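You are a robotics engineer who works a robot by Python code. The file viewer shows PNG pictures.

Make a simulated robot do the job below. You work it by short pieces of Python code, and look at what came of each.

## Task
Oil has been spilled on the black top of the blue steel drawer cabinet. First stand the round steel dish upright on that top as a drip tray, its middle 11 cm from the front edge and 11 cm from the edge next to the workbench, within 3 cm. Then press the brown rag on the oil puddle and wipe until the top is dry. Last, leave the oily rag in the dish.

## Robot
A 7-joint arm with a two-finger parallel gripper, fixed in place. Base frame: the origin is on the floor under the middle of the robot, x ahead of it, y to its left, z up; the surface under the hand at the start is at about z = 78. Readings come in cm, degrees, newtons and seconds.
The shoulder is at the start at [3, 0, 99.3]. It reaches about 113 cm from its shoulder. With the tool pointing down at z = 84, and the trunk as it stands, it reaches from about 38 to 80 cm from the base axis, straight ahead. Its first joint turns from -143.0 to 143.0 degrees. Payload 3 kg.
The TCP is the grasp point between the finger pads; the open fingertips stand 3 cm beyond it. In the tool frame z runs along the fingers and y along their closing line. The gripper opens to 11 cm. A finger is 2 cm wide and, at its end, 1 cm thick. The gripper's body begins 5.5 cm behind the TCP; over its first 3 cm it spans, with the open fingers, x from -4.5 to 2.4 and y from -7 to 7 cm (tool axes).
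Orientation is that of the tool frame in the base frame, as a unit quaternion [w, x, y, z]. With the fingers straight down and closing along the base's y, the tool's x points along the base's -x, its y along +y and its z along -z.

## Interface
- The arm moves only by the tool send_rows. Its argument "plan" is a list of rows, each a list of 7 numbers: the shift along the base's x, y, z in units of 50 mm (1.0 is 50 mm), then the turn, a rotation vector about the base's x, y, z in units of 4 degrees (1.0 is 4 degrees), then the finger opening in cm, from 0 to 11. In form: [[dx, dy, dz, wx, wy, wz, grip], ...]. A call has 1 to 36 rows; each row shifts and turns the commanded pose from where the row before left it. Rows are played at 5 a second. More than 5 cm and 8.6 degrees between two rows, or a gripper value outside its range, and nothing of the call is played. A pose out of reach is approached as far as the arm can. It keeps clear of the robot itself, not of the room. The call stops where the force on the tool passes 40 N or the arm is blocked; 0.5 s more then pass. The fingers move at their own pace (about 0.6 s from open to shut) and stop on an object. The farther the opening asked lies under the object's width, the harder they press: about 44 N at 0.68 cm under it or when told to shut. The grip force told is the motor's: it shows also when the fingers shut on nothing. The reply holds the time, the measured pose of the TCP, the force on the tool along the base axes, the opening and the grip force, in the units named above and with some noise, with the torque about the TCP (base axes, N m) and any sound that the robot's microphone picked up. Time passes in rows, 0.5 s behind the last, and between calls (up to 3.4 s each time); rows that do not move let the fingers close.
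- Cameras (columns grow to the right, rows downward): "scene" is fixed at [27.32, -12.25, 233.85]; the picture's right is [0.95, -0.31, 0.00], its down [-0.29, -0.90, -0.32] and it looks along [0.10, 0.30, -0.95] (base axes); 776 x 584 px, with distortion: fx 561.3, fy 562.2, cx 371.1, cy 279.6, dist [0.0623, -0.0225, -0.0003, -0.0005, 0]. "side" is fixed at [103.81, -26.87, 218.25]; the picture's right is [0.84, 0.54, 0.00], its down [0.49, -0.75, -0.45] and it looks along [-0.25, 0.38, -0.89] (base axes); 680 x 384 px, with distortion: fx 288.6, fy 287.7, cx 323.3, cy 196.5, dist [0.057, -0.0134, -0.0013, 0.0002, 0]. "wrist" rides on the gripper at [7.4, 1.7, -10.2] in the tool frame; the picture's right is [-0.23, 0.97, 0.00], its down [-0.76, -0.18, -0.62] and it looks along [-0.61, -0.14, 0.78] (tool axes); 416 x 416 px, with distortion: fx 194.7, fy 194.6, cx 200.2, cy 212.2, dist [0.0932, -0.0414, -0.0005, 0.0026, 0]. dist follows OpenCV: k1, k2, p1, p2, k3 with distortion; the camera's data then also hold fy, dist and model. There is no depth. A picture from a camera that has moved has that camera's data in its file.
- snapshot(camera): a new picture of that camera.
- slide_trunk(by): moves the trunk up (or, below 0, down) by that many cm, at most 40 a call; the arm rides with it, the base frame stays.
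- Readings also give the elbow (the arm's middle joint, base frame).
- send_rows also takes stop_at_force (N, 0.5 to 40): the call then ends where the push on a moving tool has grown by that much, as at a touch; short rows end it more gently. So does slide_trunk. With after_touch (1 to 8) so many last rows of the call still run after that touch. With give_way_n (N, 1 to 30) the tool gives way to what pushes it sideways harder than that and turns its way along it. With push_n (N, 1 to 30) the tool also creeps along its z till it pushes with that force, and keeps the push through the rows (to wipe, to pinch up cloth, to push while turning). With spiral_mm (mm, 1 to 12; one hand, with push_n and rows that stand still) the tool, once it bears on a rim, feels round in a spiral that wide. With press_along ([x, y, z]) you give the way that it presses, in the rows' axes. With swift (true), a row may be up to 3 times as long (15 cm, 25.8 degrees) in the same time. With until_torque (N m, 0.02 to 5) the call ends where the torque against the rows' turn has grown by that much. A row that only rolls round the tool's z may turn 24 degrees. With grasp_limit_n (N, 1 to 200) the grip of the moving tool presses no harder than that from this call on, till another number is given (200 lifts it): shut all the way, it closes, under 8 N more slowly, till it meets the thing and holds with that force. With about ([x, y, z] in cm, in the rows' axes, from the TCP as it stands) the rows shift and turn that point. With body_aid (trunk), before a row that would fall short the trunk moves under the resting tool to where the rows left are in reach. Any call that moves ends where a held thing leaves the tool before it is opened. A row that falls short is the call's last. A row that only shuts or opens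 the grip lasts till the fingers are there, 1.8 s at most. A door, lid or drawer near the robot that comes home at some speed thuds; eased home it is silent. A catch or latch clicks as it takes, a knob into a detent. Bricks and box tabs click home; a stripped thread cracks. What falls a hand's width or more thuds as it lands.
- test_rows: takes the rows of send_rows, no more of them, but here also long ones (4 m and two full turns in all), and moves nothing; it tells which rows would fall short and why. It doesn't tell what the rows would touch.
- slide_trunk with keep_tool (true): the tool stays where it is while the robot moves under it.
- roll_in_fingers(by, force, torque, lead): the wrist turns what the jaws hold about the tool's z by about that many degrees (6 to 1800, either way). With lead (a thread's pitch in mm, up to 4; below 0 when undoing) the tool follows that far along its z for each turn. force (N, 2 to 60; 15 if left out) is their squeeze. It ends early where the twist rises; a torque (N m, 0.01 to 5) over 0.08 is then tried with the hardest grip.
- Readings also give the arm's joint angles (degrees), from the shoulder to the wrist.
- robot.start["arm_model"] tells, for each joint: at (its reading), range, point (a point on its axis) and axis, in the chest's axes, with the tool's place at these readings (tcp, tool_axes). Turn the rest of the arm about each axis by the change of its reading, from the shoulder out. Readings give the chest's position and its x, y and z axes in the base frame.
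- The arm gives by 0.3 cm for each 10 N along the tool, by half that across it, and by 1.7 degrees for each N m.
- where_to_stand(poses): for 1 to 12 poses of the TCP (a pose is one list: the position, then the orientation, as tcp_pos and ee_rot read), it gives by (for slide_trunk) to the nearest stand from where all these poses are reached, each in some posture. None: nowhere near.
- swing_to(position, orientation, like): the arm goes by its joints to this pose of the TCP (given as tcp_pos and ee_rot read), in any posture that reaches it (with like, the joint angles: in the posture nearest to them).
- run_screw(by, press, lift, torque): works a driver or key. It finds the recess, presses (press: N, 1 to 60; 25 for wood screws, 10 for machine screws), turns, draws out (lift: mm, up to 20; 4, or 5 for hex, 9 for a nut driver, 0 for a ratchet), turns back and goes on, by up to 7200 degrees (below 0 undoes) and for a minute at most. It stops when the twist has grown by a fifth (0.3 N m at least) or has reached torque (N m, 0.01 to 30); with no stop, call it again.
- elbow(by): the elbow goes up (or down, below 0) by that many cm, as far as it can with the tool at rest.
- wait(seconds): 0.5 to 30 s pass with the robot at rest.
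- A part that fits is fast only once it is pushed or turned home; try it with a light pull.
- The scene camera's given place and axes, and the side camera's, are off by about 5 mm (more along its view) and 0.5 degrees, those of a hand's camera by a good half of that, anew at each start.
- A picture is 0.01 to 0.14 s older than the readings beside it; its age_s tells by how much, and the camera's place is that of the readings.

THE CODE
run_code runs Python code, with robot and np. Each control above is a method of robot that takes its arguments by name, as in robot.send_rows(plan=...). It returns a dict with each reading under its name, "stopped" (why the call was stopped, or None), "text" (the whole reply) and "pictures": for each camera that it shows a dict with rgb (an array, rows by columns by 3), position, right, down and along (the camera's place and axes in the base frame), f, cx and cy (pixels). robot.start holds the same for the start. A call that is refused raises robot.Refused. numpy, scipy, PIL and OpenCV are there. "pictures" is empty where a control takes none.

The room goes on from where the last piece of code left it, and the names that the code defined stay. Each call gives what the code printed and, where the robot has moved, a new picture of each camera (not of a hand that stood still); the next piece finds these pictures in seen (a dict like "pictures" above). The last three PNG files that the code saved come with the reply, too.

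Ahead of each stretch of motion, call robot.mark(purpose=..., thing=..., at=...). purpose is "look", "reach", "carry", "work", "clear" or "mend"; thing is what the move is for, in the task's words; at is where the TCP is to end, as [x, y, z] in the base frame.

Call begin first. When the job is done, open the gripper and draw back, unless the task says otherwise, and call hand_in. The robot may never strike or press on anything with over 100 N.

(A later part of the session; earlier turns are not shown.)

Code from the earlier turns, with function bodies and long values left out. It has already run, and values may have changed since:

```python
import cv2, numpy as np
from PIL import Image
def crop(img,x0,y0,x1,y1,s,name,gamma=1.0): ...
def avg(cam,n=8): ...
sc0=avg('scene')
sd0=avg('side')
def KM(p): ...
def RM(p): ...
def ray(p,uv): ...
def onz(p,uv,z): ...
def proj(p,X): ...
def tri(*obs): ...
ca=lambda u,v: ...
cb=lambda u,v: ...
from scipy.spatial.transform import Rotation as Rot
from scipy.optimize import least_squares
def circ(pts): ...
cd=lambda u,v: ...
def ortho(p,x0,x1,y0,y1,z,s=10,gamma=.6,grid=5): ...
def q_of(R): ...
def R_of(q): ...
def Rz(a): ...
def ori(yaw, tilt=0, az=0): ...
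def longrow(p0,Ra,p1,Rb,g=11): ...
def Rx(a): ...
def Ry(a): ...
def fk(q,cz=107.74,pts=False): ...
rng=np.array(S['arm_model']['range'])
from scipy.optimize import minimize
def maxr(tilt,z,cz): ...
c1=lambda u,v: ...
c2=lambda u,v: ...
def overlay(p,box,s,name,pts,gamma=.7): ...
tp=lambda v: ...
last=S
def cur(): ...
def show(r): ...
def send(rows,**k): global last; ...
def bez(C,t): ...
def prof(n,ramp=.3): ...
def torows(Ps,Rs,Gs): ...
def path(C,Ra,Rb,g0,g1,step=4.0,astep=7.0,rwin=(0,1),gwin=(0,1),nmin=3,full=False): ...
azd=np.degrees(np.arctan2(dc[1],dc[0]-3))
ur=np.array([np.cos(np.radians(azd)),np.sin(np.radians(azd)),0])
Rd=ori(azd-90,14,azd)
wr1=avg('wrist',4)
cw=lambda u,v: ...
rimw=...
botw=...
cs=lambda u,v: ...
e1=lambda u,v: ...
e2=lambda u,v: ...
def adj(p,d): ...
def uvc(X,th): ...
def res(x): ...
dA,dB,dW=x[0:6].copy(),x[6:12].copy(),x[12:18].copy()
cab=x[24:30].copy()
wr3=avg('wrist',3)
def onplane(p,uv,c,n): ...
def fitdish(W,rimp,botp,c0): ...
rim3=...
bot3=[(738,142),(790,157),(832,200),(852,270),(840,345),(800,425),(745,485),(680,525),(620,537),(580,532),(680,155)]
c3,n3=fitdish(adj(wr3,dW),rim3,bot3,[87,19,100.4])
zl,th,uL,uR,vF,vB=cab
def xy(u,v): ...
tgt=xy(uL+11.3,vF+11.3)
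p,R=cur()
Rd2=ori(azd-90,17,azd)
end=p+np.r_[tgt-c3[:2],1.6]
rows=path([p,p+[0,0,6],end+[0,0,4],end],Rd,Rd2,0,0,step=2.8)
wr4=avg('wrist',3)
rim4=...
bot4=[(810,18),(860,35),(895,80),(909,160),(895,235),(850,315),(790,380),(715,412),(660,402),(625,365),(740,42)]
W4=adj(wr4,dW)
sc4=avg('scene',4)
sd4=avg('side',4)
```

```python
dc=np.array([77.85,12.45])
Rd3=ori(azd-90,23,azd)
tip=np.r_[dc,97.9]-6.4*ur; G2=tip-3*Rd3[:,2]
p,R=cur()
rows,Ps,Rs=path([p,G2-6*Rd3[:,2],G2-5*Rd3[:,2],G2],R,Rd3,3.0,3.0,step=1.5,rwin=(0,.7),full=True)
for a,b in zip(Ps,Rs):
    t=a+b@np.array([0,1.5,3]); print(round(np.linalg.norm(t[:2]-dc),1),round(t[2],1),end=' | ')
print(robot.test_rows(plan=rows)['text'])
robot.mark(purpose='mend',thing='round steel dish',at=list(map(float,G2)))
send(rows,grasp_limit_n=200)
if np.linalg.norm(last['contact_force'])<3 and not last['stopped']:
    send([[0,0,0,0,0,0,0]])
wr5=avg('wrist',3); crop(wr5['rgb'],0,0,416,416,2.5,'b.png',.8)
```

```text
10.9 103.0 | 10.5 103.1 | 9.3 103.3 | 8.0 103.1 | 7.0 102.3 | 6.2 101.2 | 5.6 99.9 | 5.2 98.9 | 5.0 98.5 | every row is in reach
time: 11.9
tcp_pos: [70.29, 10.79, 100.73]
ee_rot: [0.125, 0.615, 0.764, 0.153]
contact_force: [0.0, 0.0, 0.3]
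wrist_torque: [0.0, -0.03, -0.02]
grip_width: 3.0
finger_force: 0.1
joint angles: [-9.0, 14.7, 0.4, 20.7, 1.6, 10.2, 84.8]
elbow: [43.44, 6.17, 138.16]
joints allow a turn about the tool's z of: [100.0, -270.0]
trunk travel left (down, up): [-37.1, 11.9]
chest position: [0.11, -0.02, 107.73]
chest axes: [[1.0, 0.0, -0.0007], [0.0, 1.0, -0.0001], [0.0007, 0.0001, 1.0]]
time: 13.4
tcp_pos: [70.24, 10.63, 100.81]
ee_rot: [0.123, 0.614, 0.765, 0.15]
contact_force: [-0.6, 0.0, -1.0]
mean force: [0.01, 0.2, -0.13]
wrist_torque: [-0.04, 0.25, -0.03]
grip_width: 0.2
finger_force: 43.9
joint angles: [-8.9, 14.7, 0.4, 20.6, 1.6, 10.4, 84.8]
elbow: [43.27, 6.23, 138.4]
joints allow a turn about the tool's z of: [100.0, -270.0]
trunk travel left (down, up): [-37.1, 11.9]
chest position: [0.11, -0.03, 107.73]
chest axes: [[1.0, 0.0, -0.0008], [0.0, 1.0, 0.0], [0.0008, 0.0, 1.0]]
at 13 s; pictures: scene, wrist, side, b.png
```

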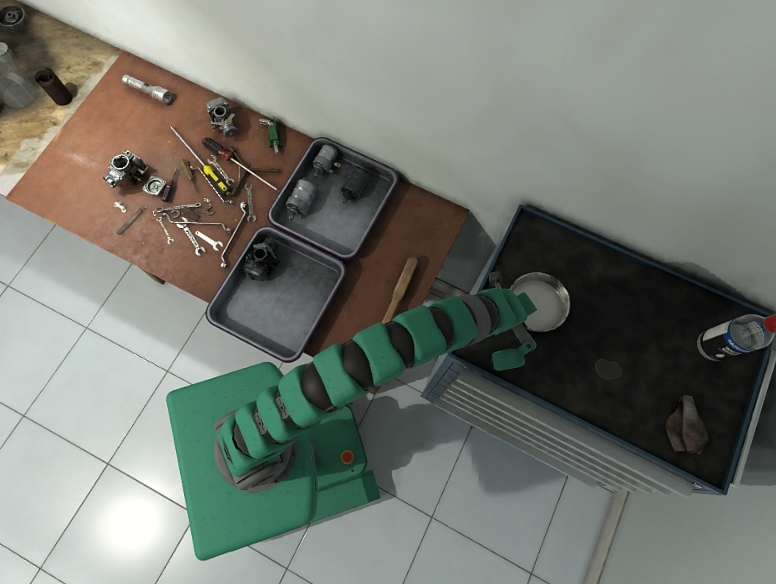

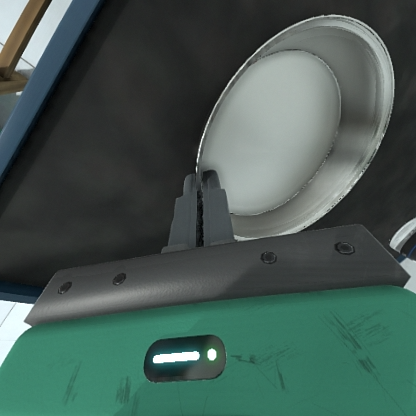

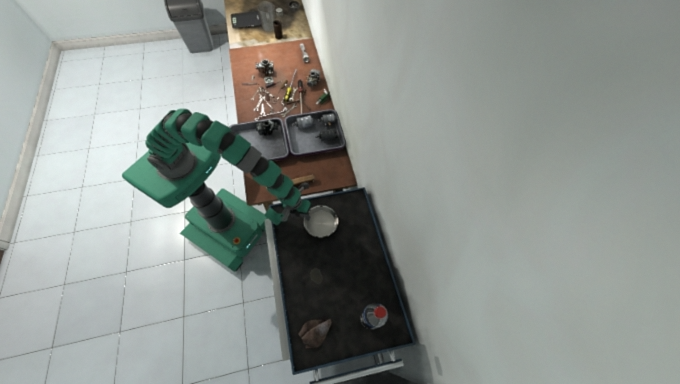

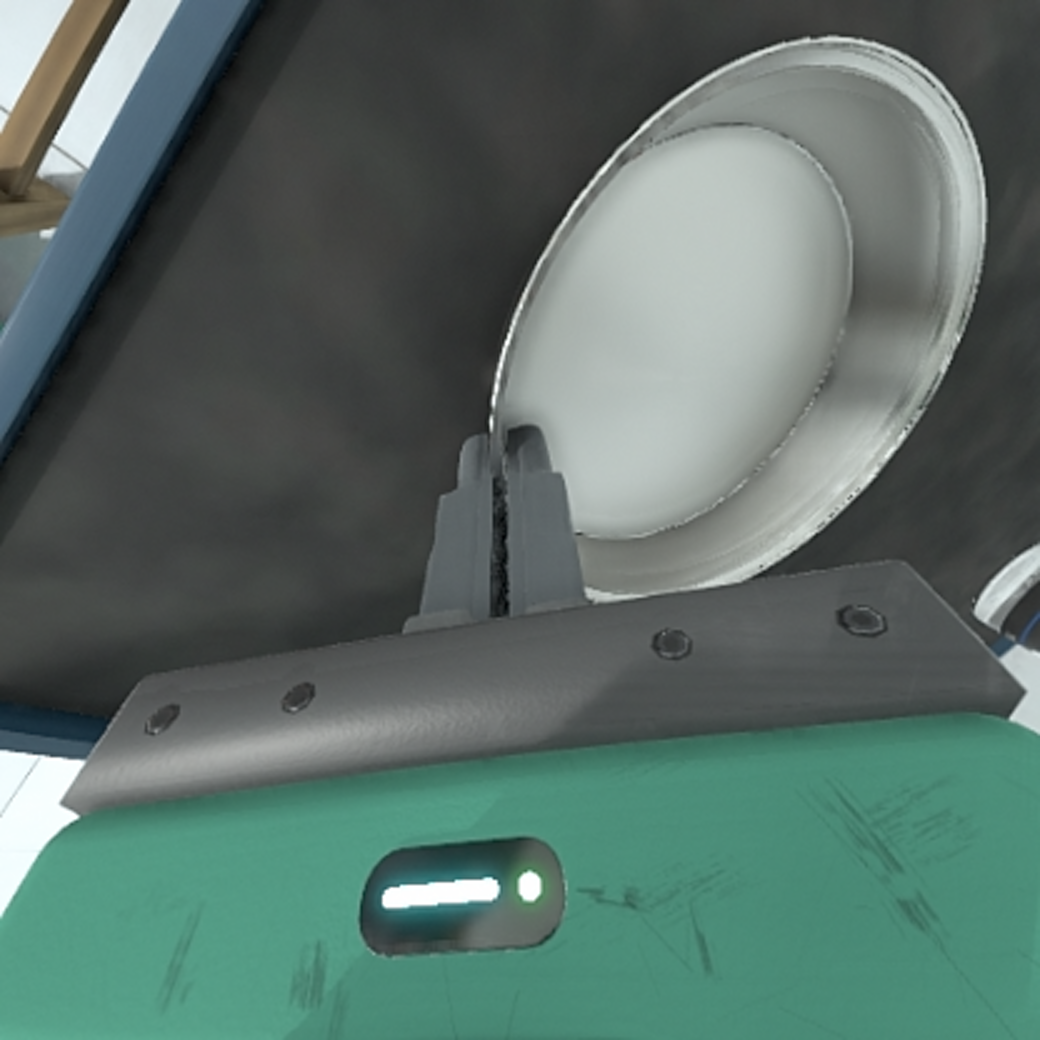

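```python
rim5=[(835,36),(890,48),(940,85),(975,145),(987,220),(976,305),(943,395),(892,468),(820,535),(755,577),(600,603),(489,420),(500,360),(530,280),(590,188),(660,115),(740,60),(790,42)]
bot5=[(742,123),(790,139),(832,185),(852,260),(840,340),(800,422),(745,485),(680,526),(620,538),(580,533),(680,137)]
c5,n5=fitdish(adj(wr5,dW),rim5,bot5,[78,12,100.4])
p,R=cur(); print(R.T@(c5-p),R.T@n5)
```

```text
centre [ 77.87  12.28 100.74] tilt deg [-4.32 -0.72] rms 0.14630446805170172
[-0.04  7.19  3.04] [-0.    0.31 -0.95]
at 13 s; pictures: none, as the robot has not moved
```

```python
p,R=cur(); off=R.T@(c5-p)
Rd4=ori(azd-90,19,azd)
end=np.r_[tgt,100.27]-Rd4@off
rows=path([p,p+[0,0,1.9],end+[0,0,1.9],end],Rd3,Rd4,0,0,step=1.3,rwin=(0,.6))
print(len(rows),end,robot.test_rows(plan=rows)['text'])
robot.mark(purpose='carry',thing='round steel dish',at=list(map(float,end)))
send(rows)
wr6=avg('wrist',3); crop(wr6['rgb'],0,0,416,416,2.5,'a.png',.8)
```

```text
12 [ 61.29   5.44 100.8 ] every row is in reach
time: 16.6
tcp_pos: [61.5, 5.63, 100.97]
ee_rot: [0.103, 0.619, 0.768, 0.127]
contact_force: [-0.5, -0.3, -1.3]
wrist_torque: [-0.08, 0.07, -0.03]
grip_width: 0.2
finger_force: 44.3
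joint angles: [-5.5, 10.9, 1.6, 26.0, 0.2, 8.2, 81.0]
elbow: [38.51, 2.29, 141.59]
joints allow a turn about the tool's z of: [120.0, -290.0]
trunk travel left (down, up): [-37.1, 11.9]
chest position: [0.1, -0.03, 107.73]
chest axes: [[1.0, -0.0001, -0.0006], [0.0001, 1.0, 0.0], [0.0006, 0.0, 1.0]]
at 17 s; pictures: scene, wrist, side, a.png
```

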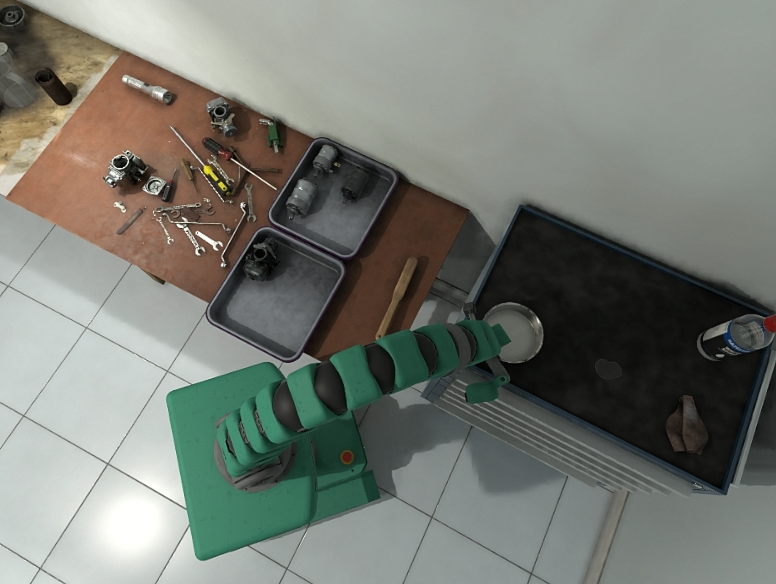

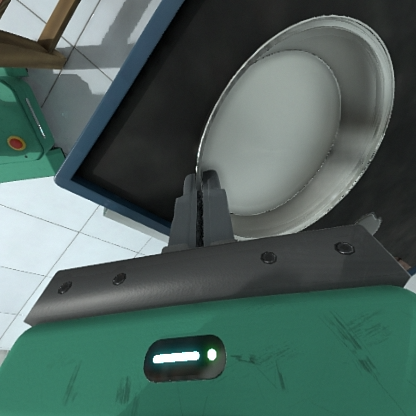

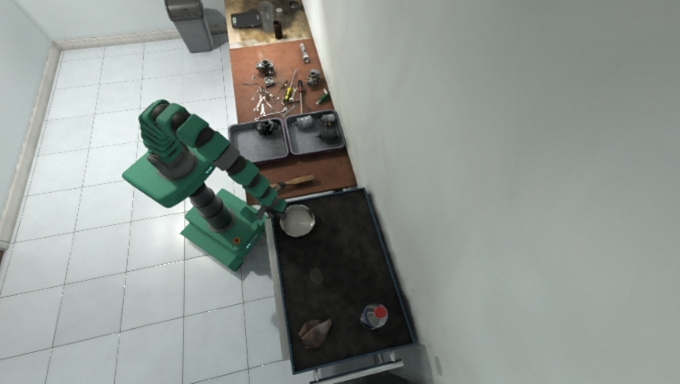

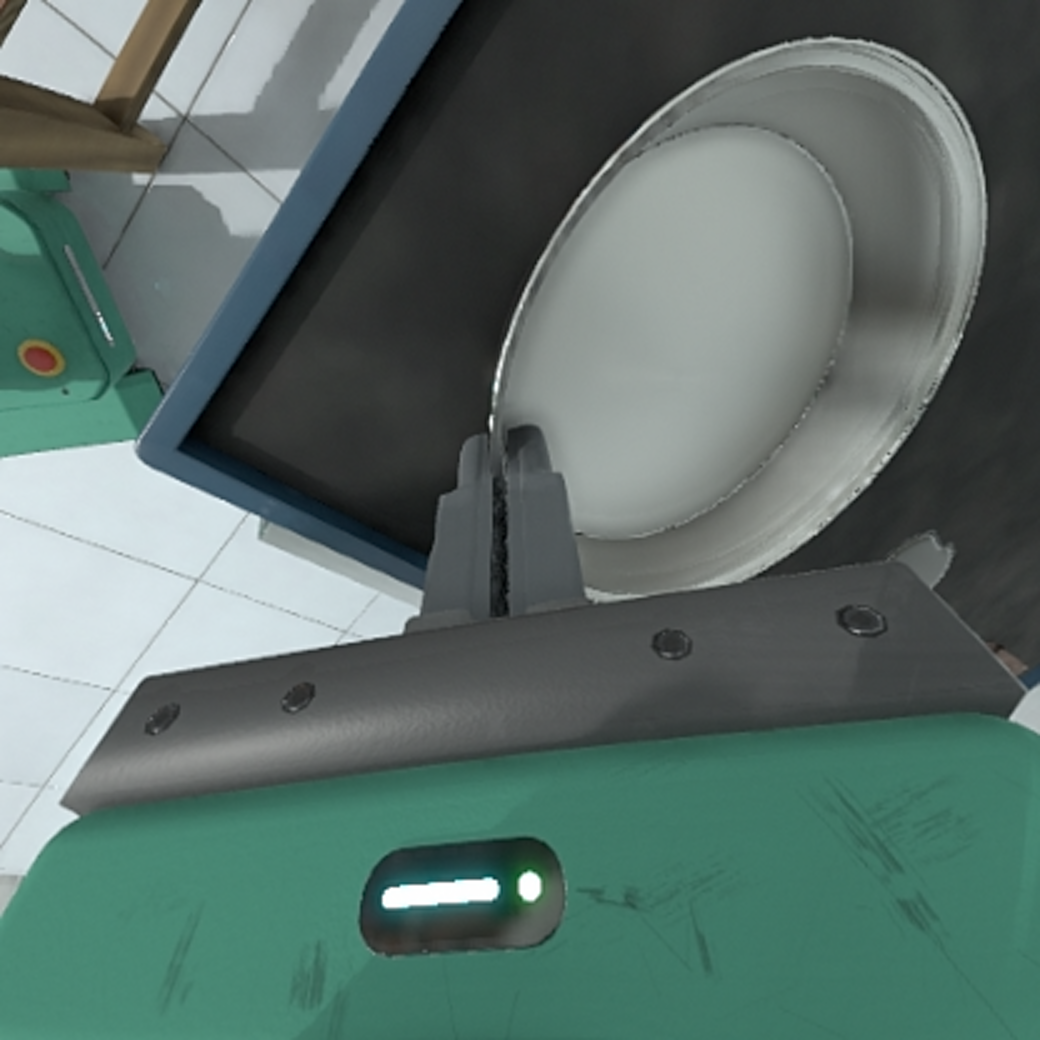

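```python
p,R=cur(); cc=p+R@off; W6=adj(wr6,dW)
print(cc,uvc(cc,th)-uvc(onz(W6,cw(133,457),zl),th), uvc(cc,th)-[uL,vF])
print(tri((W6,cw(178,451)),(W4,cw(120,467))),tri((W6,cw(196,438)),(W4,cw(138,455))))
A0,B0=adj(sc0,dA),adj(sd0,dB)
r1=lambda u,v:(650+(u+.5)/11-.5,385+(v+.5)/11-.5); r2=lambda u,v:(285+(u+.5)/15-.5,305+(v+.5)/15-.5)
for a,b in [((365,108),(688,203)),((470,125),(705,268)),((265,735),(195,432)),((412,730),(248,500)),((552,772),(312,652)),((392,725),(235,478))]:
    X,e=tri((A0,r1(*a)),(B0,r2(*b))); print(X,e,round(np.hypot(X[0]-3,X[1]),1))
Image.fromarray(np.hstack([ortho(A0,83,108,-36,-2,96.5,26),ortho(B0,83,108,-36,-2,96.5,26)])).save('a.png')
for dz in (-5,0,5):
    print(dz,[(t,)+maxr(t,98.6,107.74+dz) for t in (40,45,50,55,60)])
azr=-15.0; urr=np.array([np.cos(np.radians(azr)),np.sin(np.radians(azr)),0]); sh=np.array([3.,0,0])
mid=np.array([75,-10,110.]); 
for t in (45,50,55,60):
    Rr=ori(azr,t,azr)
    for r in (94,95,96,97,98,99):
        tg=sh+r*urr+[0,0,98.6]
        s=robot.test_rows(plan=longrow(p,R,mid,Rr)+longrow(mid,Rr,tg-5*Rr[:,2],Rr)+longrow(tg-5*Rr[:,2],Rr,tg,Rr))['text']
        print(t,r,s[:130])
        if 'short' in s: break
```

```text
[ 69.11   7.25 100.41] [11.3  11.54] [11.33 11.57]
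(array([53.91,  7.05, 97.17]), [0.09, 0.09]) (array([54.08,  6.9 , 95.95]), [0.11, 0.11])
[102.14 -18.3   97.31] [0.08, 0.08] 100.8
[103.34 -19.31  98.55] [0.03, 0.03] 102.2
[ 94.53 -29.36  96.39] [0.01, 0.01] 96.1
[ 96.61 -29.89  98.04] [0.06, 0.06] 98.3
[ 99.75 -31.72  96.42] [0.0, 0.0] 101.8
[ 96.09 -29.65  98.39] [0.05, 0.05] 97.7
-5 [(40, np.float64(95.1), array([31., -5., 22.])), (45, np.float64(96.7), array([31., -4., 20.])), (50, np.float64(98.2), array([32., -4., 17.])), (55, np.float64(99.6), array([32., -4., 15.])), (60, np.float64(100.7), array([32., -4., 13.]))]
0 [(40, np.float64(95.5), array([32., -4., 20.])), (45, np.float64(97.1), array([33., -4., 18.])), (50, np.float64(98.4), array([33., -4., 16.])), (55, np.float64(99.7), array([33., -4., 13.])), (60, np.float64(100.7), array([34., -4., 11.]))]
5 [(40, np.float64(95.6), array([34., -4., 19.])), (45, np.float64(97.0), array([34., -4., 17.])), (50, np.float64(98.3), array([34., -4., 14.])), (55, np.float64(99.4), array([35., -4., 12.])), (60, np.float64(100.4), array([35., -4., 10.]))]
45 94 every row is in reach
45 95 would fall short: row 3 (row 3: the arm can't take that pose from this posture; short by 1.6 cm and 0.0 degrees; no clear posture 
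50 94 every row is in reach
50 95 every row is in reach
50 96 would fall short: row 3 (row 3: the arm can't take that pose from this posture; short by 1.0 cm and 0.0 degrees; no clear posture 
55 94 every row is in reach
55 95 every row is in reach
55 96 every row is in reach
55 97 would fall short: row 3 (row 3: the arm can't take that pose from this posture; short by 0.6 cm and 0.0 degrees; no clear posture 
60 94 every row is in reach
60 95 every row is in reach
60 96 every row is in reach
60 97 every row is in reach
60 98 would fall short: row 3 (row 3: the arm can't take that pose from this posture; short by 0.5 cm and 0.0 degrees; no clear posture
at 17 s; pictures: scene, wrist, side, a.png
```

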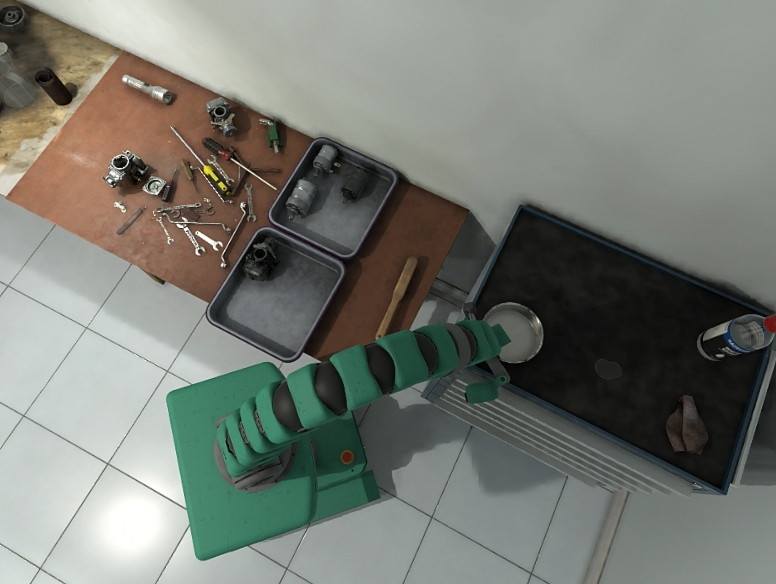

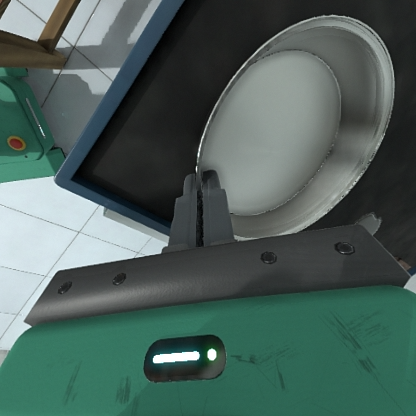

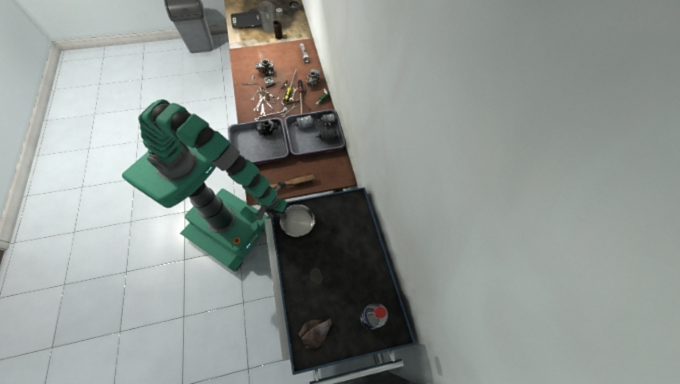

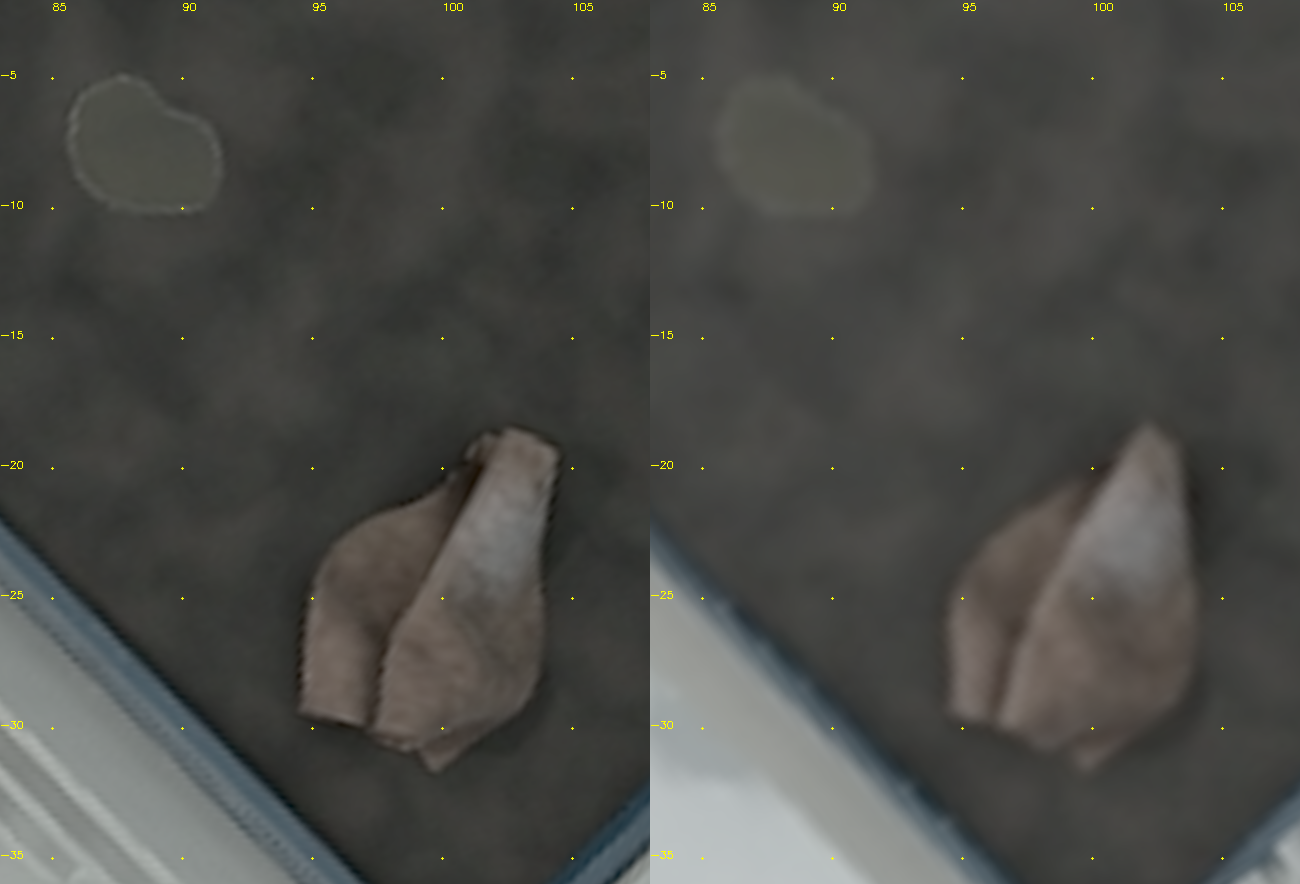

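```python
ZS=95.97
def ikmax(Rt,y,z,cz=107.73):
    # largest fingertip x at given fingertip y,z
    def con(q):
        p,R=fk(q,cz); t=p+3*R[:,2]
        return np.r_[t[1]-y,t[2]-z,Rot.from_matrix(R@Rt.T).as_rotvec(degrees=True)/2]
    f=lambda q:-(lambda p,R:(p+3*R[:,2])[0])(*fk(q,cz))
    r=minimize(f,[15,33,0,-4,0,15,0],bounds=rng,constraints=[{'type':'eq','fun':con}],method='SLSQP',options={'maxiter':150})
    return -r.fun,r.x
camc=np.array([7.4,1.7,-10.2]); cal=np.array([-.61,-.14,.78]); cri=np.array([-.23,.97,0]); cdn=np.array([-.76,-.18,-.62])
campts=np.array([camc-cal*a+cri*b+cdn*c for a in (0,1,2,3) for b in (-1.4,0,1.4) for c in (-1.4,1.4)])
body=np.array([[2.4,b,c] for b in np.linspace(-7,7,15) for c in (-5.5,-6.5,-8.5)])
def height(X):
    u,v=uvc(X,th)
    return ZS if v>vF+1.6 else (97.25 if v>vF-.6 else (93 if v>vF-4 else 0))
def clr(p,R,pts): return min((p+R@a)[2]-height(p+R@a) for a in pts)
for az in (-15,-5,0,5,15,22,30):
    for t in (48,52,60,66):
        Rt=ori(az,t,az); z=ZS+.3+.7*np.sin(np.radians(t)); xm,q=ikmax(Rt,-26,z); pt=np.array([xm,-26,z])-3*Rt[:,2]
        print(az,t,round(xm,1),q.round(0),'cam',round(clr(pt,Rt,campts),1),round(max(uvc(pt+Rt@a,th)[1] for a in campts)-vF,1),'body',round(clr(pt,Rt,body),1))
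print(tri((A0,ca(140,598)),(B0,cb(74,252))),tri((A0,ca(838,950)),(B0,cb(163,950))))
```

```text
-15 48 96.6 [16. 33. -0. -4.  1. 17. -1.] cam 1.3 2.9 body 3.4
-15 52 97.8 [16. 33. -0. -4.  0. 15. -1.] cam 0.2 3.7 body 2.9
-15 60 99.9 [15. 34. -0. -4.  0. 11. -0.] cam -2.2 5.2 body 1.8
-15 66 101.0 [15. 34.  0. -3. -0.  8.  0.] cam -2.8 6.1 body 0.9
-5 48 96.2 [ 18.  33.   0.  -4.  13.  17. -18.] cam 1.7 0.2 body 3.4
-5 52 97.4 [ 18.  33.   0.  -4.  15.  16. -19.] cam 0.5 1.0 body 2.9
-5 60 99.4 [ 18.  34.   0.  -4.  21.  12. -24.] cam -2.0 2.4 body 1.8
-5 66 100.5 [ 18.  34.   0.  -3.  28.   9. -31.] cam -4.1 3.3 body 0.9
0 48 95.6 [ 20.  33.   1.  -4.  19.  18. -26.] cam 5.5 -1.3 body 3.4
0 52 96.8 [ 20.  33.   1.  -4.  22.  16. -28.] cam 0.7 -0.5 body 2.9
0 60 98.8 [ 20.  34.   1.  -4.  30.  13. -35.] cam -1.5 0.8 body 1.8
0 66 99.9 [ 20.  34.   1.  -3.  39.  11. -43.] cam -3.5 1.7 body 0.9
5 48 94.9 [ 21.  33.   1.  -4.  24.  19. -33.] cam 5.8 -2.9 body 3.4
5 52 96.1 [ 21.  33.   1.  -4.  28.  17. -36.] cam 4.7 -2.2 body 2.9
5 60 98.0 [ 21.  34.   1.  -4.  37.  14. -43.] cam 2.3 -0.8 body 1.8
5 66 99.0 [ 21.  34.   1.  -3.  47.  12. -52.] cam -2.8 0.0 body 0.9
15 48 92.9 [ 24.  33.   1.  -4.  33.  21. -46.] cam 98.5 -6.2 body 3.4
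15 52 93.9 [ 24.  33.   1.  -4.  38.  20. -50.] cam 97.5 -5.6 body 2.9
15 60 95.6 [ 24.  34.   1.  -4.  47.  17. -57.] cam 95.0 -4.5 body 1.8
15 66 96.5 [ 25.  34.   1.  -3.  57.  16. -65.] cam 1.5 -3.7 body 0.9
22 48 91.1 [ 25.  33.   1.  -4.  38.  23. -55.] cam 98.5 -8.7 body 7.7
22 52 92.0 [ 26.  33.   1.  -4.  43.  22. -58.] cam 97.5 -8.2 body 7.2
22 60 93.5 [ 26.  34.   2.  -4.  52.  20. -65.] cam 95.0 -7.1 body 1.8
22 66 94.2 [ 27.  34.   2.  -3.  61.  19. -72.] cam 93.2 -6.5 body 0.9
30 48 88.6 [ 28.  33.   2.  -4.  43.  25. -63.] cam 98.5 -11.5 body 100.7
30 52 89.3 [ 28.  33.   2.  -4.  47.  24. -66.] cam 97.5 -11.1 body 7.2
30 60 90.5 [ 29.  34.   2.  -4.  56.  23. -72.] cam 95.0 -10.3 body 6.0
30 66 91.1 [ 30.  34.   2.  -3.  64.  22. -78.] cam 93.2 -9.8 body 5.2
(array([53.56,  1.17, 92.18]), [0.11, 0.11]) (array([ 94.57, -39.53,  93.52]), [0.03, 0.03])
at 17 s; pictures: none, as the robot has not moved
```

```python
p,R=cur()
Rg=ori(-4,50,-4); preg=np.array([91.5,-25.9,103.5])
pl=p+[0,0,-.15]
rows,Ps,Rs=path([pl,pl-13*R[:,2],[66,-14,113],preg-6*Rg[:,2]+[0,0,1],preg],R,Rg,3,11,step=3.6,rwin=(.13,.95),gwin=(.3,.8),full=True)
print(len(rows),robot.test_rows(plan=rows)['text'])
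for a,b in list(zip(Ps,Rs))[:9]:
    t=a+b@np.array([0,1.5,3]); print(round(np.linalg.norm(t[:2]-cc[:2]),1),round(t[2],1),end=' | ')
robot.mark(purpose='clear',thing='round steel dish',at=list(map(float,pl)))
send([[0,0,-.03,0,0,0,0],[0,0,0,0,0,0,3]])
robot.mark(purpose='reach',thing='brown rag',at=list(map(float,preg)))
send(rows)
wr7=avg('wrist',6); sc7=avg('scene',4); sd7=avg('side',4)
crop(wr7['rgb'],70,30,330,260,4,'a.png',.6)
crop(sc7['rgb'],560,340,760,520,5,'b.png',.7)
```

```text
19 every row is in reach
5.4 98.5 | 5.5 98.9 | 6.0 100.3 | 6.5 102.3 | 7.2 104.5 | 8.3 106.4 | 10.0 107.5 | 12.4 108.2 | 15.0 108.4 | time: 17.3
tcp_pos: [61.53, 5.7, 100.53]
ee_rot: [0.104, 0.619, 0.768, 0.127]
contact_force: [-0.4, -0.5, 0.6]
wrist_torque: [0.01, -0.03, -0.03]
grip_width: 3.03
finger_force: 0.1
joint angles: [-5.5, 11.0, 1.6, 26.0, 0.2, 8.1, 80.9]
elbow: [38.81, 2.31, 141.19]
joints allow a turn about the tool's z of: [120.0, -290.0]
trunk travel left (down, up): [-37.1, 11.9]
chest position: [0.08, -0.03, 107.73]
chest axes: [[1.0, -0.0001, -0.0005], [0.0001, 1.0, 0.0], [0.0005, 0.0, 1.0]]
time: 21.6
tcp_pos: [91.53, -25.96, 103.19]
ee_rot: [0.421, 0.029, 0.907, -0.014]
contact_force: [-1.0, 0.2, -0.1]
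wrist_torque: [-0.02, 0.02, -0.01]
grip_width: 11.0
finger_force: 0.0
joint angles: [-3.0, 28.6, 15.7, 0.5, 23.6, 15.8, -34.6]
elbow: [51.68, -14.28, 120.74]
joints allow a turn about the tool's z of: [200.0, -150.0]
trunk travel left (down, up): [-37.1, 11.9]
chest position: [0.12, -0.03, 107.73]
chest axes: [[1.0, 0.0, -0.0008], [0.0, 1.0, -0.0001], [0.0008, 0.0001, 1.0]]
at 22 s; pictures: scene, wrist, side, a.png, b.png
```

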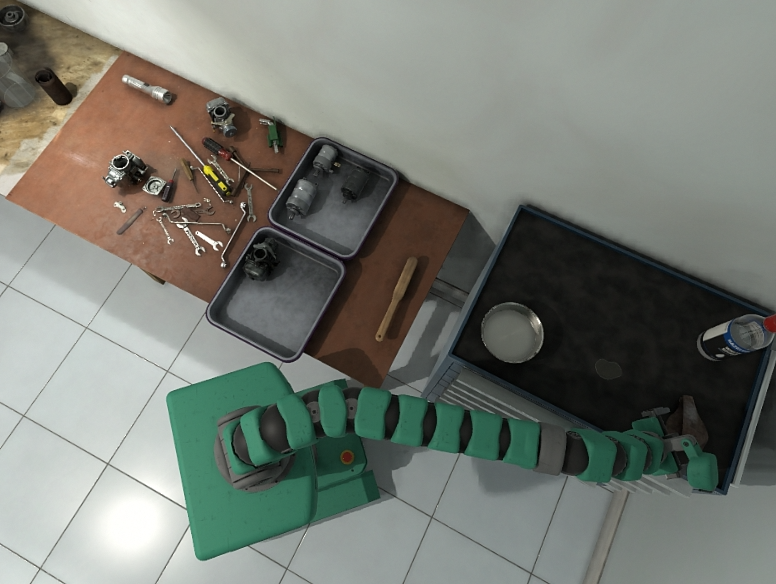

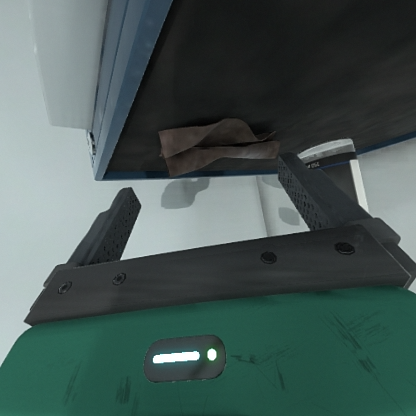

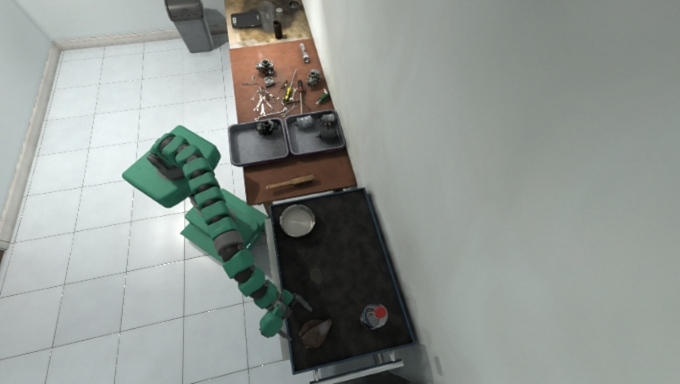

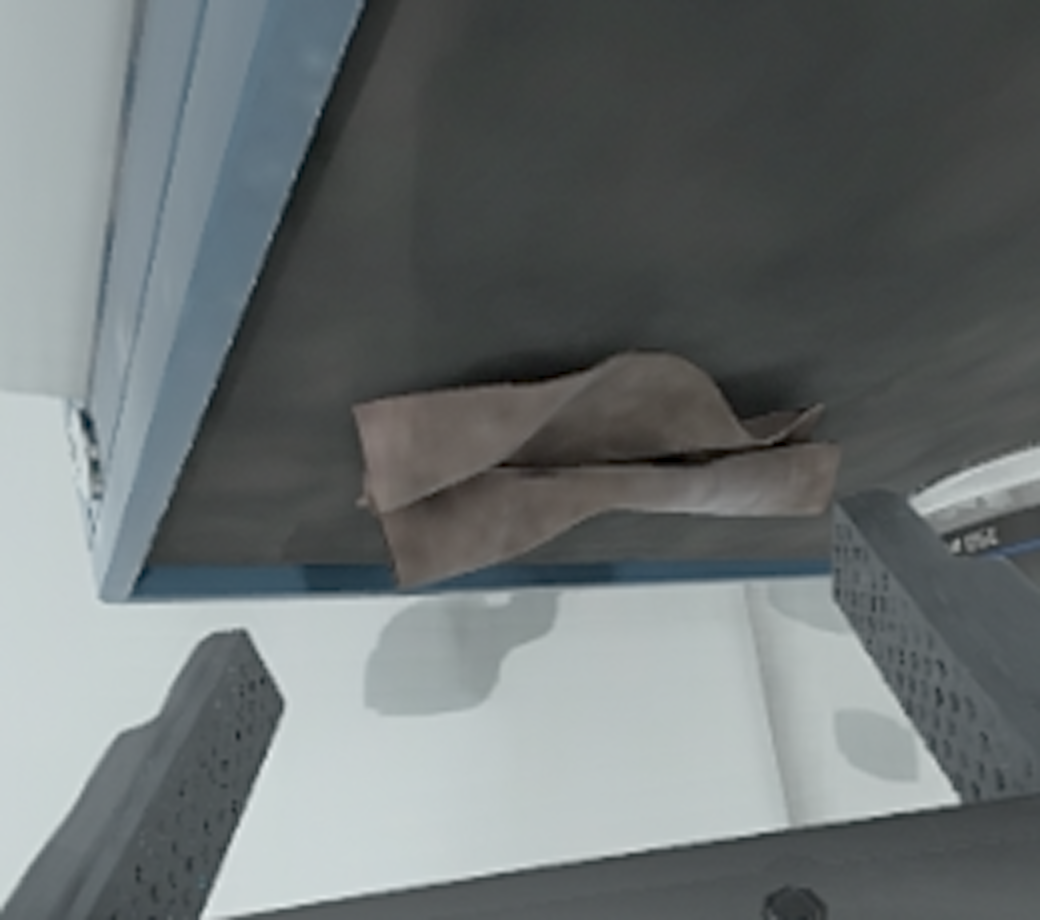

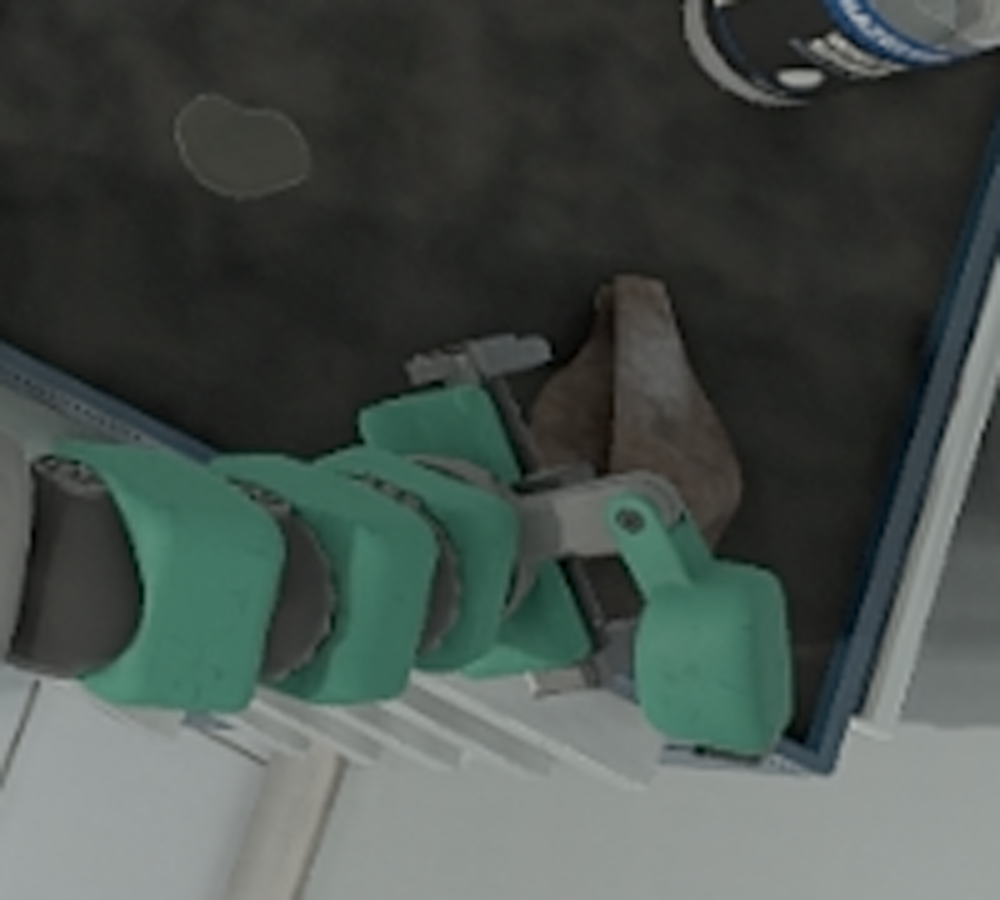

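```python
W7=adj(wr7,dW); w7=lambda u,v:(70+(u+.5)/4-.5,30+(v+.5)/4-.5)
for n,a,b,c in [('nearcorner',(265,735),(195,432),(353,405)),('flaptop',(392,725),(235,478),(382,512)),('ridge',(412,730),(248,500),(402,588)),('tip',(365,108),(688,203),(840,447)),('tiptop',(470,125),(705,268),(828,515)),('farcorner',(552,772),(312,652),(358,503))]:
    print(n,*tri((A0,r1(*a)),(B0,r2(*b)),(W7,w7(*c))))
print('FR',tri((A0,ca(947,942)),(B0,cb(218,1020)),(W7,w7(101,603))))
for q in [(353,405),(450,390),(560,377),(630,352),(680,355),(712,380),(745,425),(822,405)]: print(q,onz(W7,w7(*q),96.1),onz(W7,w7(*q),96.6))
def level(p,az,el,fov,n=(1100,600),gamma=.55):
    a=np.array([np.cos(np.radians(az))*np.cos(np.radians(el)),np.sin(np.radians(az))*np.cos(np.radians(el)),np.sin(np.radians(el))]); r=np.cross(a,[0,0,1]); r/=np.linalg.norm(r); d=np.cross(a,r)
    f=n[0]/2/np.tan(np.radians(fov/2)); U,V=np.meshgrid(np.arange(n[0])-n[0]/2,np.arange(n[1])-n[1]/2)
    D=a+U.reshape(-1,1)/f*r+V.reshape(-1,1)/f*d
    c=D@RM(p).T; xn=c[:,0]/c[:,2]; yn=c[:,1]/c[:,2]; r2=xn*xn+yn*yn; k1,k2,p1,p2,k3=p['dist']; g=1+k1*r2+k2*r2*r2
    u=p['f']*(xn*g+2*p1*xn*yn+p2*(r2+2*xn*xn))+p['cx']; v=p['fy']*(yn*g+p1*(r2+2*yn*yn)+2*p2*xn*yn)+p['cy']
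    im=cv2.remap(np.array(p['rgb'],np.float32),u.reshape(U.shape).astype(np.float32),v.reshape(U.shape).astype(np.float32),cv2.INTER_CUBIC)
    return (255*(np.clip(im,0,255)/255)**gamma).astype(np.uint8)
Image.fromarray(level(W7,-6,-18,55)).save('a.png')
p,R=cur()
for az,t in [(-4,50),(-4,52),(0,52),(0,54),(3,56),(5,58),(-8,52)]:
    Rt=ori(az,t,az); z=ZS+.3+.7*np.sin(np.radians(t)); ok=None
    for xm in np.arange(95.6,99,.3):
        pt=np.array([xm,-26,z])-3*Rt[:,2]
        s=robot.test_rows(plan=path([p,pt],R,Rt,11,11,step=1.5))['text']
        if 'short' in s: break
        ok=xm
    print(az,t,ok,round(clr(pt,Rt,campts),1),s[:110])
for q in [(245,628),(285,705),(836,500),(833,597)]:
    o,d=ray(W7,w7(*q)); o=R.T@(o-p); d=R.T@d; y=5.5*np.sign(q[0]-500); print(o+d*(y-o[1])/d[1])
```

```text
nearcorner [ 94.59 -29.26  96.23] [0.14, 0.12, 0.25]
flaptop [ 96.18 -29.57  98.04] [0.18, 0.11, 0.23]
ridge [ 96.42 -29.63  99.51] [0.53, 0.34, 0.42]
tip [102.11 -18.22  97.35] [0.15, 0.05, 0.15]
tiptop [103.21 -19.03  98.84] [0.24, 0.35, 0.57]
farcorner [ 99.84 -31.6   96.23] [0.15, 0.16, 0.3]
FR (array([100.67, -40.55,  97.07]), [0.06, 0.07, 0.04])
(353, 405) [ 94.86 -29.09  96.1 ] [ 93.9  -28.74  96.6 ]
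(450, 390) [ 95.38 -27.04  96.1 ] [ 94.39 -26.81  96.6 ]
(560, 377) [ 96.2  -24.71  96.1 ] [ 95.16 -24.63  96.6 ]
(630, 352) [ 96.02 -23.15  96.1 ] [ 94.99 -23.15  96.6 ]
(680, 355) [ 96.81 -22.1   96.1 ] [ 95.73 -22.17  96.6 ]
(712, 380) [ 98.53 -21.36  96.1 ] [ 97.34 -21.48  96.6 ]
(745, 425) [102.03 -20.36  96.1 ] [100.63 -20.54  96.6 ]
(822, 405) [102.11 -18.33  96.1 ] [100.71 -18.62  96.6 ]
-4 50 97.09999999999998 1.0 would fall short: row 5 (row 5: the arm can't take that pose from this posture; short by 0.8 cm and 0.0 degree
-4 52 97.69999999999997 0.5 would fall short: row 5 (row 5: the arm can't take that pose from this posture; short by 0.4 cm and 0.0 degree
0 52 97.09999999999998 0.7 would fall short: row 5 (row 5: the arm can't take that pose from this posture; short by 0.8 cm and 1.0 degree
0 54 97.69999999999997 0.2 would fall short: row 6 (row 6: the arm can't take that pose from this posture; short by 0.7 cm and 1.0 degree
3 56 97.69999999999997 -0.3 would fall short: row 6 (row 6: the arm can't take that pose from this posture; short by 0.5 cm and 1.0 degree
5 58 97.99999999999997 2.7 would fall short: row 6 (row 6: the arm can't take that pose from this posture; short by 0.5 cm and 1.0 degree
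-8 52 97.99999999999997 0.2 would fall short: row 6 (row 6: the arm can't take that pose from this posture; short by 0.7 cm and 0.0 degree
[ 0.56 -5.5   3.2 ]
[-1.38 -5.5   3.14]
[1.37 5.5  1.52]
[-0.41  5.5   1.56]
at 22 s; pictures: scene, wrist, side, a.png
```

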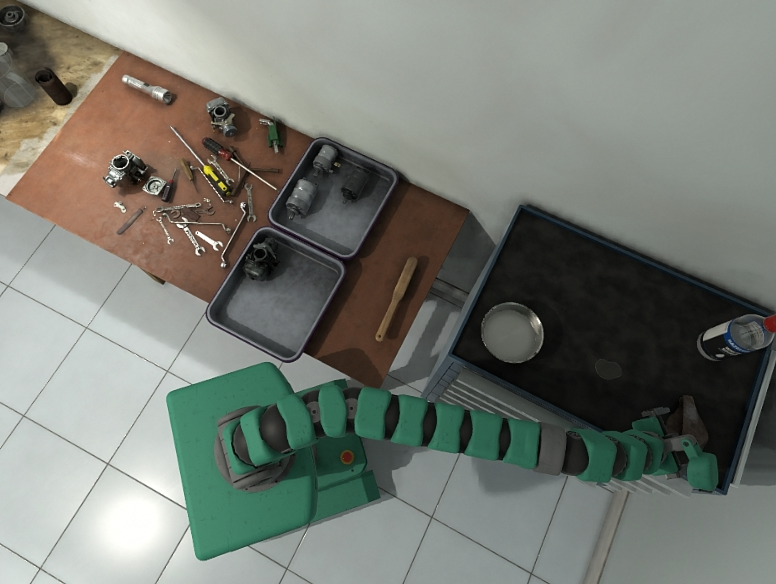

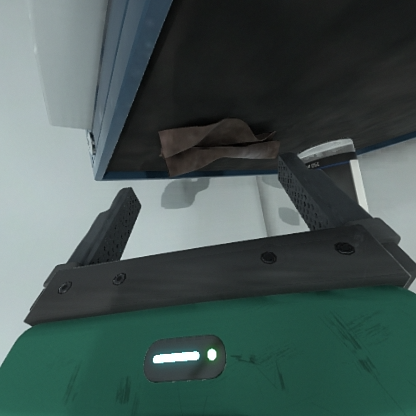

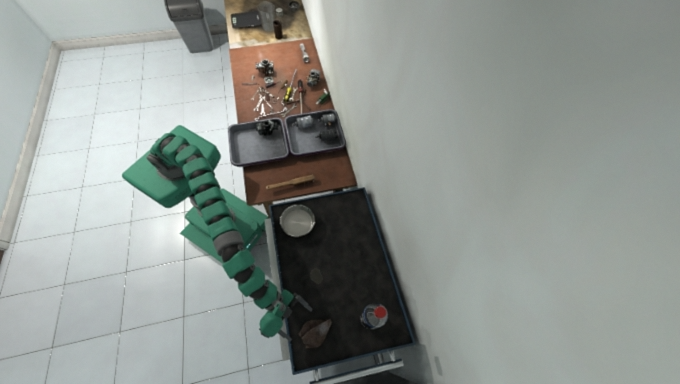

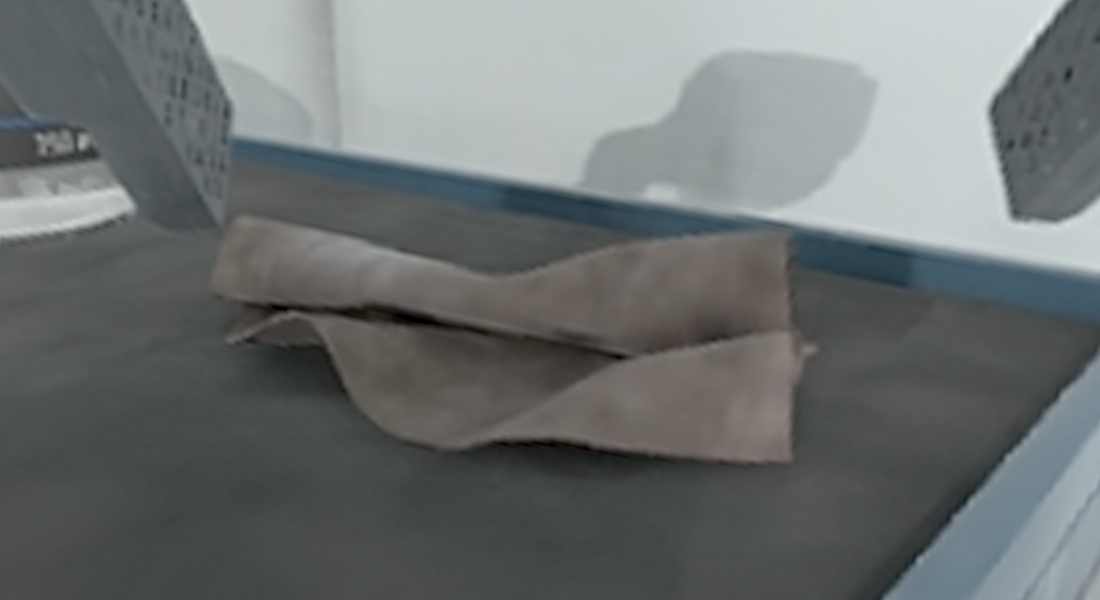

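```python
p,R=cur()
Rg=ori(-4,52,-4); tipg=np.array([97.45,-25.85,ZS+.25+.75]); Gr=tipg-3*Rg[:,2]
rows=path([p,Gr+[-.8,0,2.5],Gr],R,Rg,11,11,step=1.0,rwin=(0,.6))
print(Gr,len(rows),robot.test_rows(plan=rows)['text'])
robot.mark(purpose='reach',thing='brown rag',at=list(map(float,Gr)))
send(rows,stop_at_force=5)
wr8=avg('wrist',6); sd8=avg('side',4)
Image.fromarray(level(adj(wr8,dW),-10,0,70)).save('a.png')
crop(sd8['rgb'],255,285,355,375,10,'b.png',.6)
```

```text
[ 95.09 -25.69  98.82] 8 every row is in reach
time: 24.9
tcp_pos: [94.81, -25.67, 98.81]
ee_rot: [0.437, 0.029, 0.899, -0.016]
contact_force: [0.6, 0.3, 0.5]
wrist_torque: [-0.01, -0.03, 0.0]
grip_width: 11.0
finger_force: 0.1
joint angles: [17.8, 33.5, 0.8, -5.0, 16.2, 16.5, -20.3]
elbow: [53.78, -17.26, 112.23]
joints allow a turn about the tool's z of: [0.0, 0.0]
trunk travel left (down, up): [-37.1, 11.9]
chest position: [0.12, -0.06, 107.81]
chest axes: [[1.0, 0.0, -0.001], [0.0, 1.0, 0.0], [0.001, 0.0, 1.0]]
at 25 s; pictures: scene, wrist, side, a.png, b.png
```

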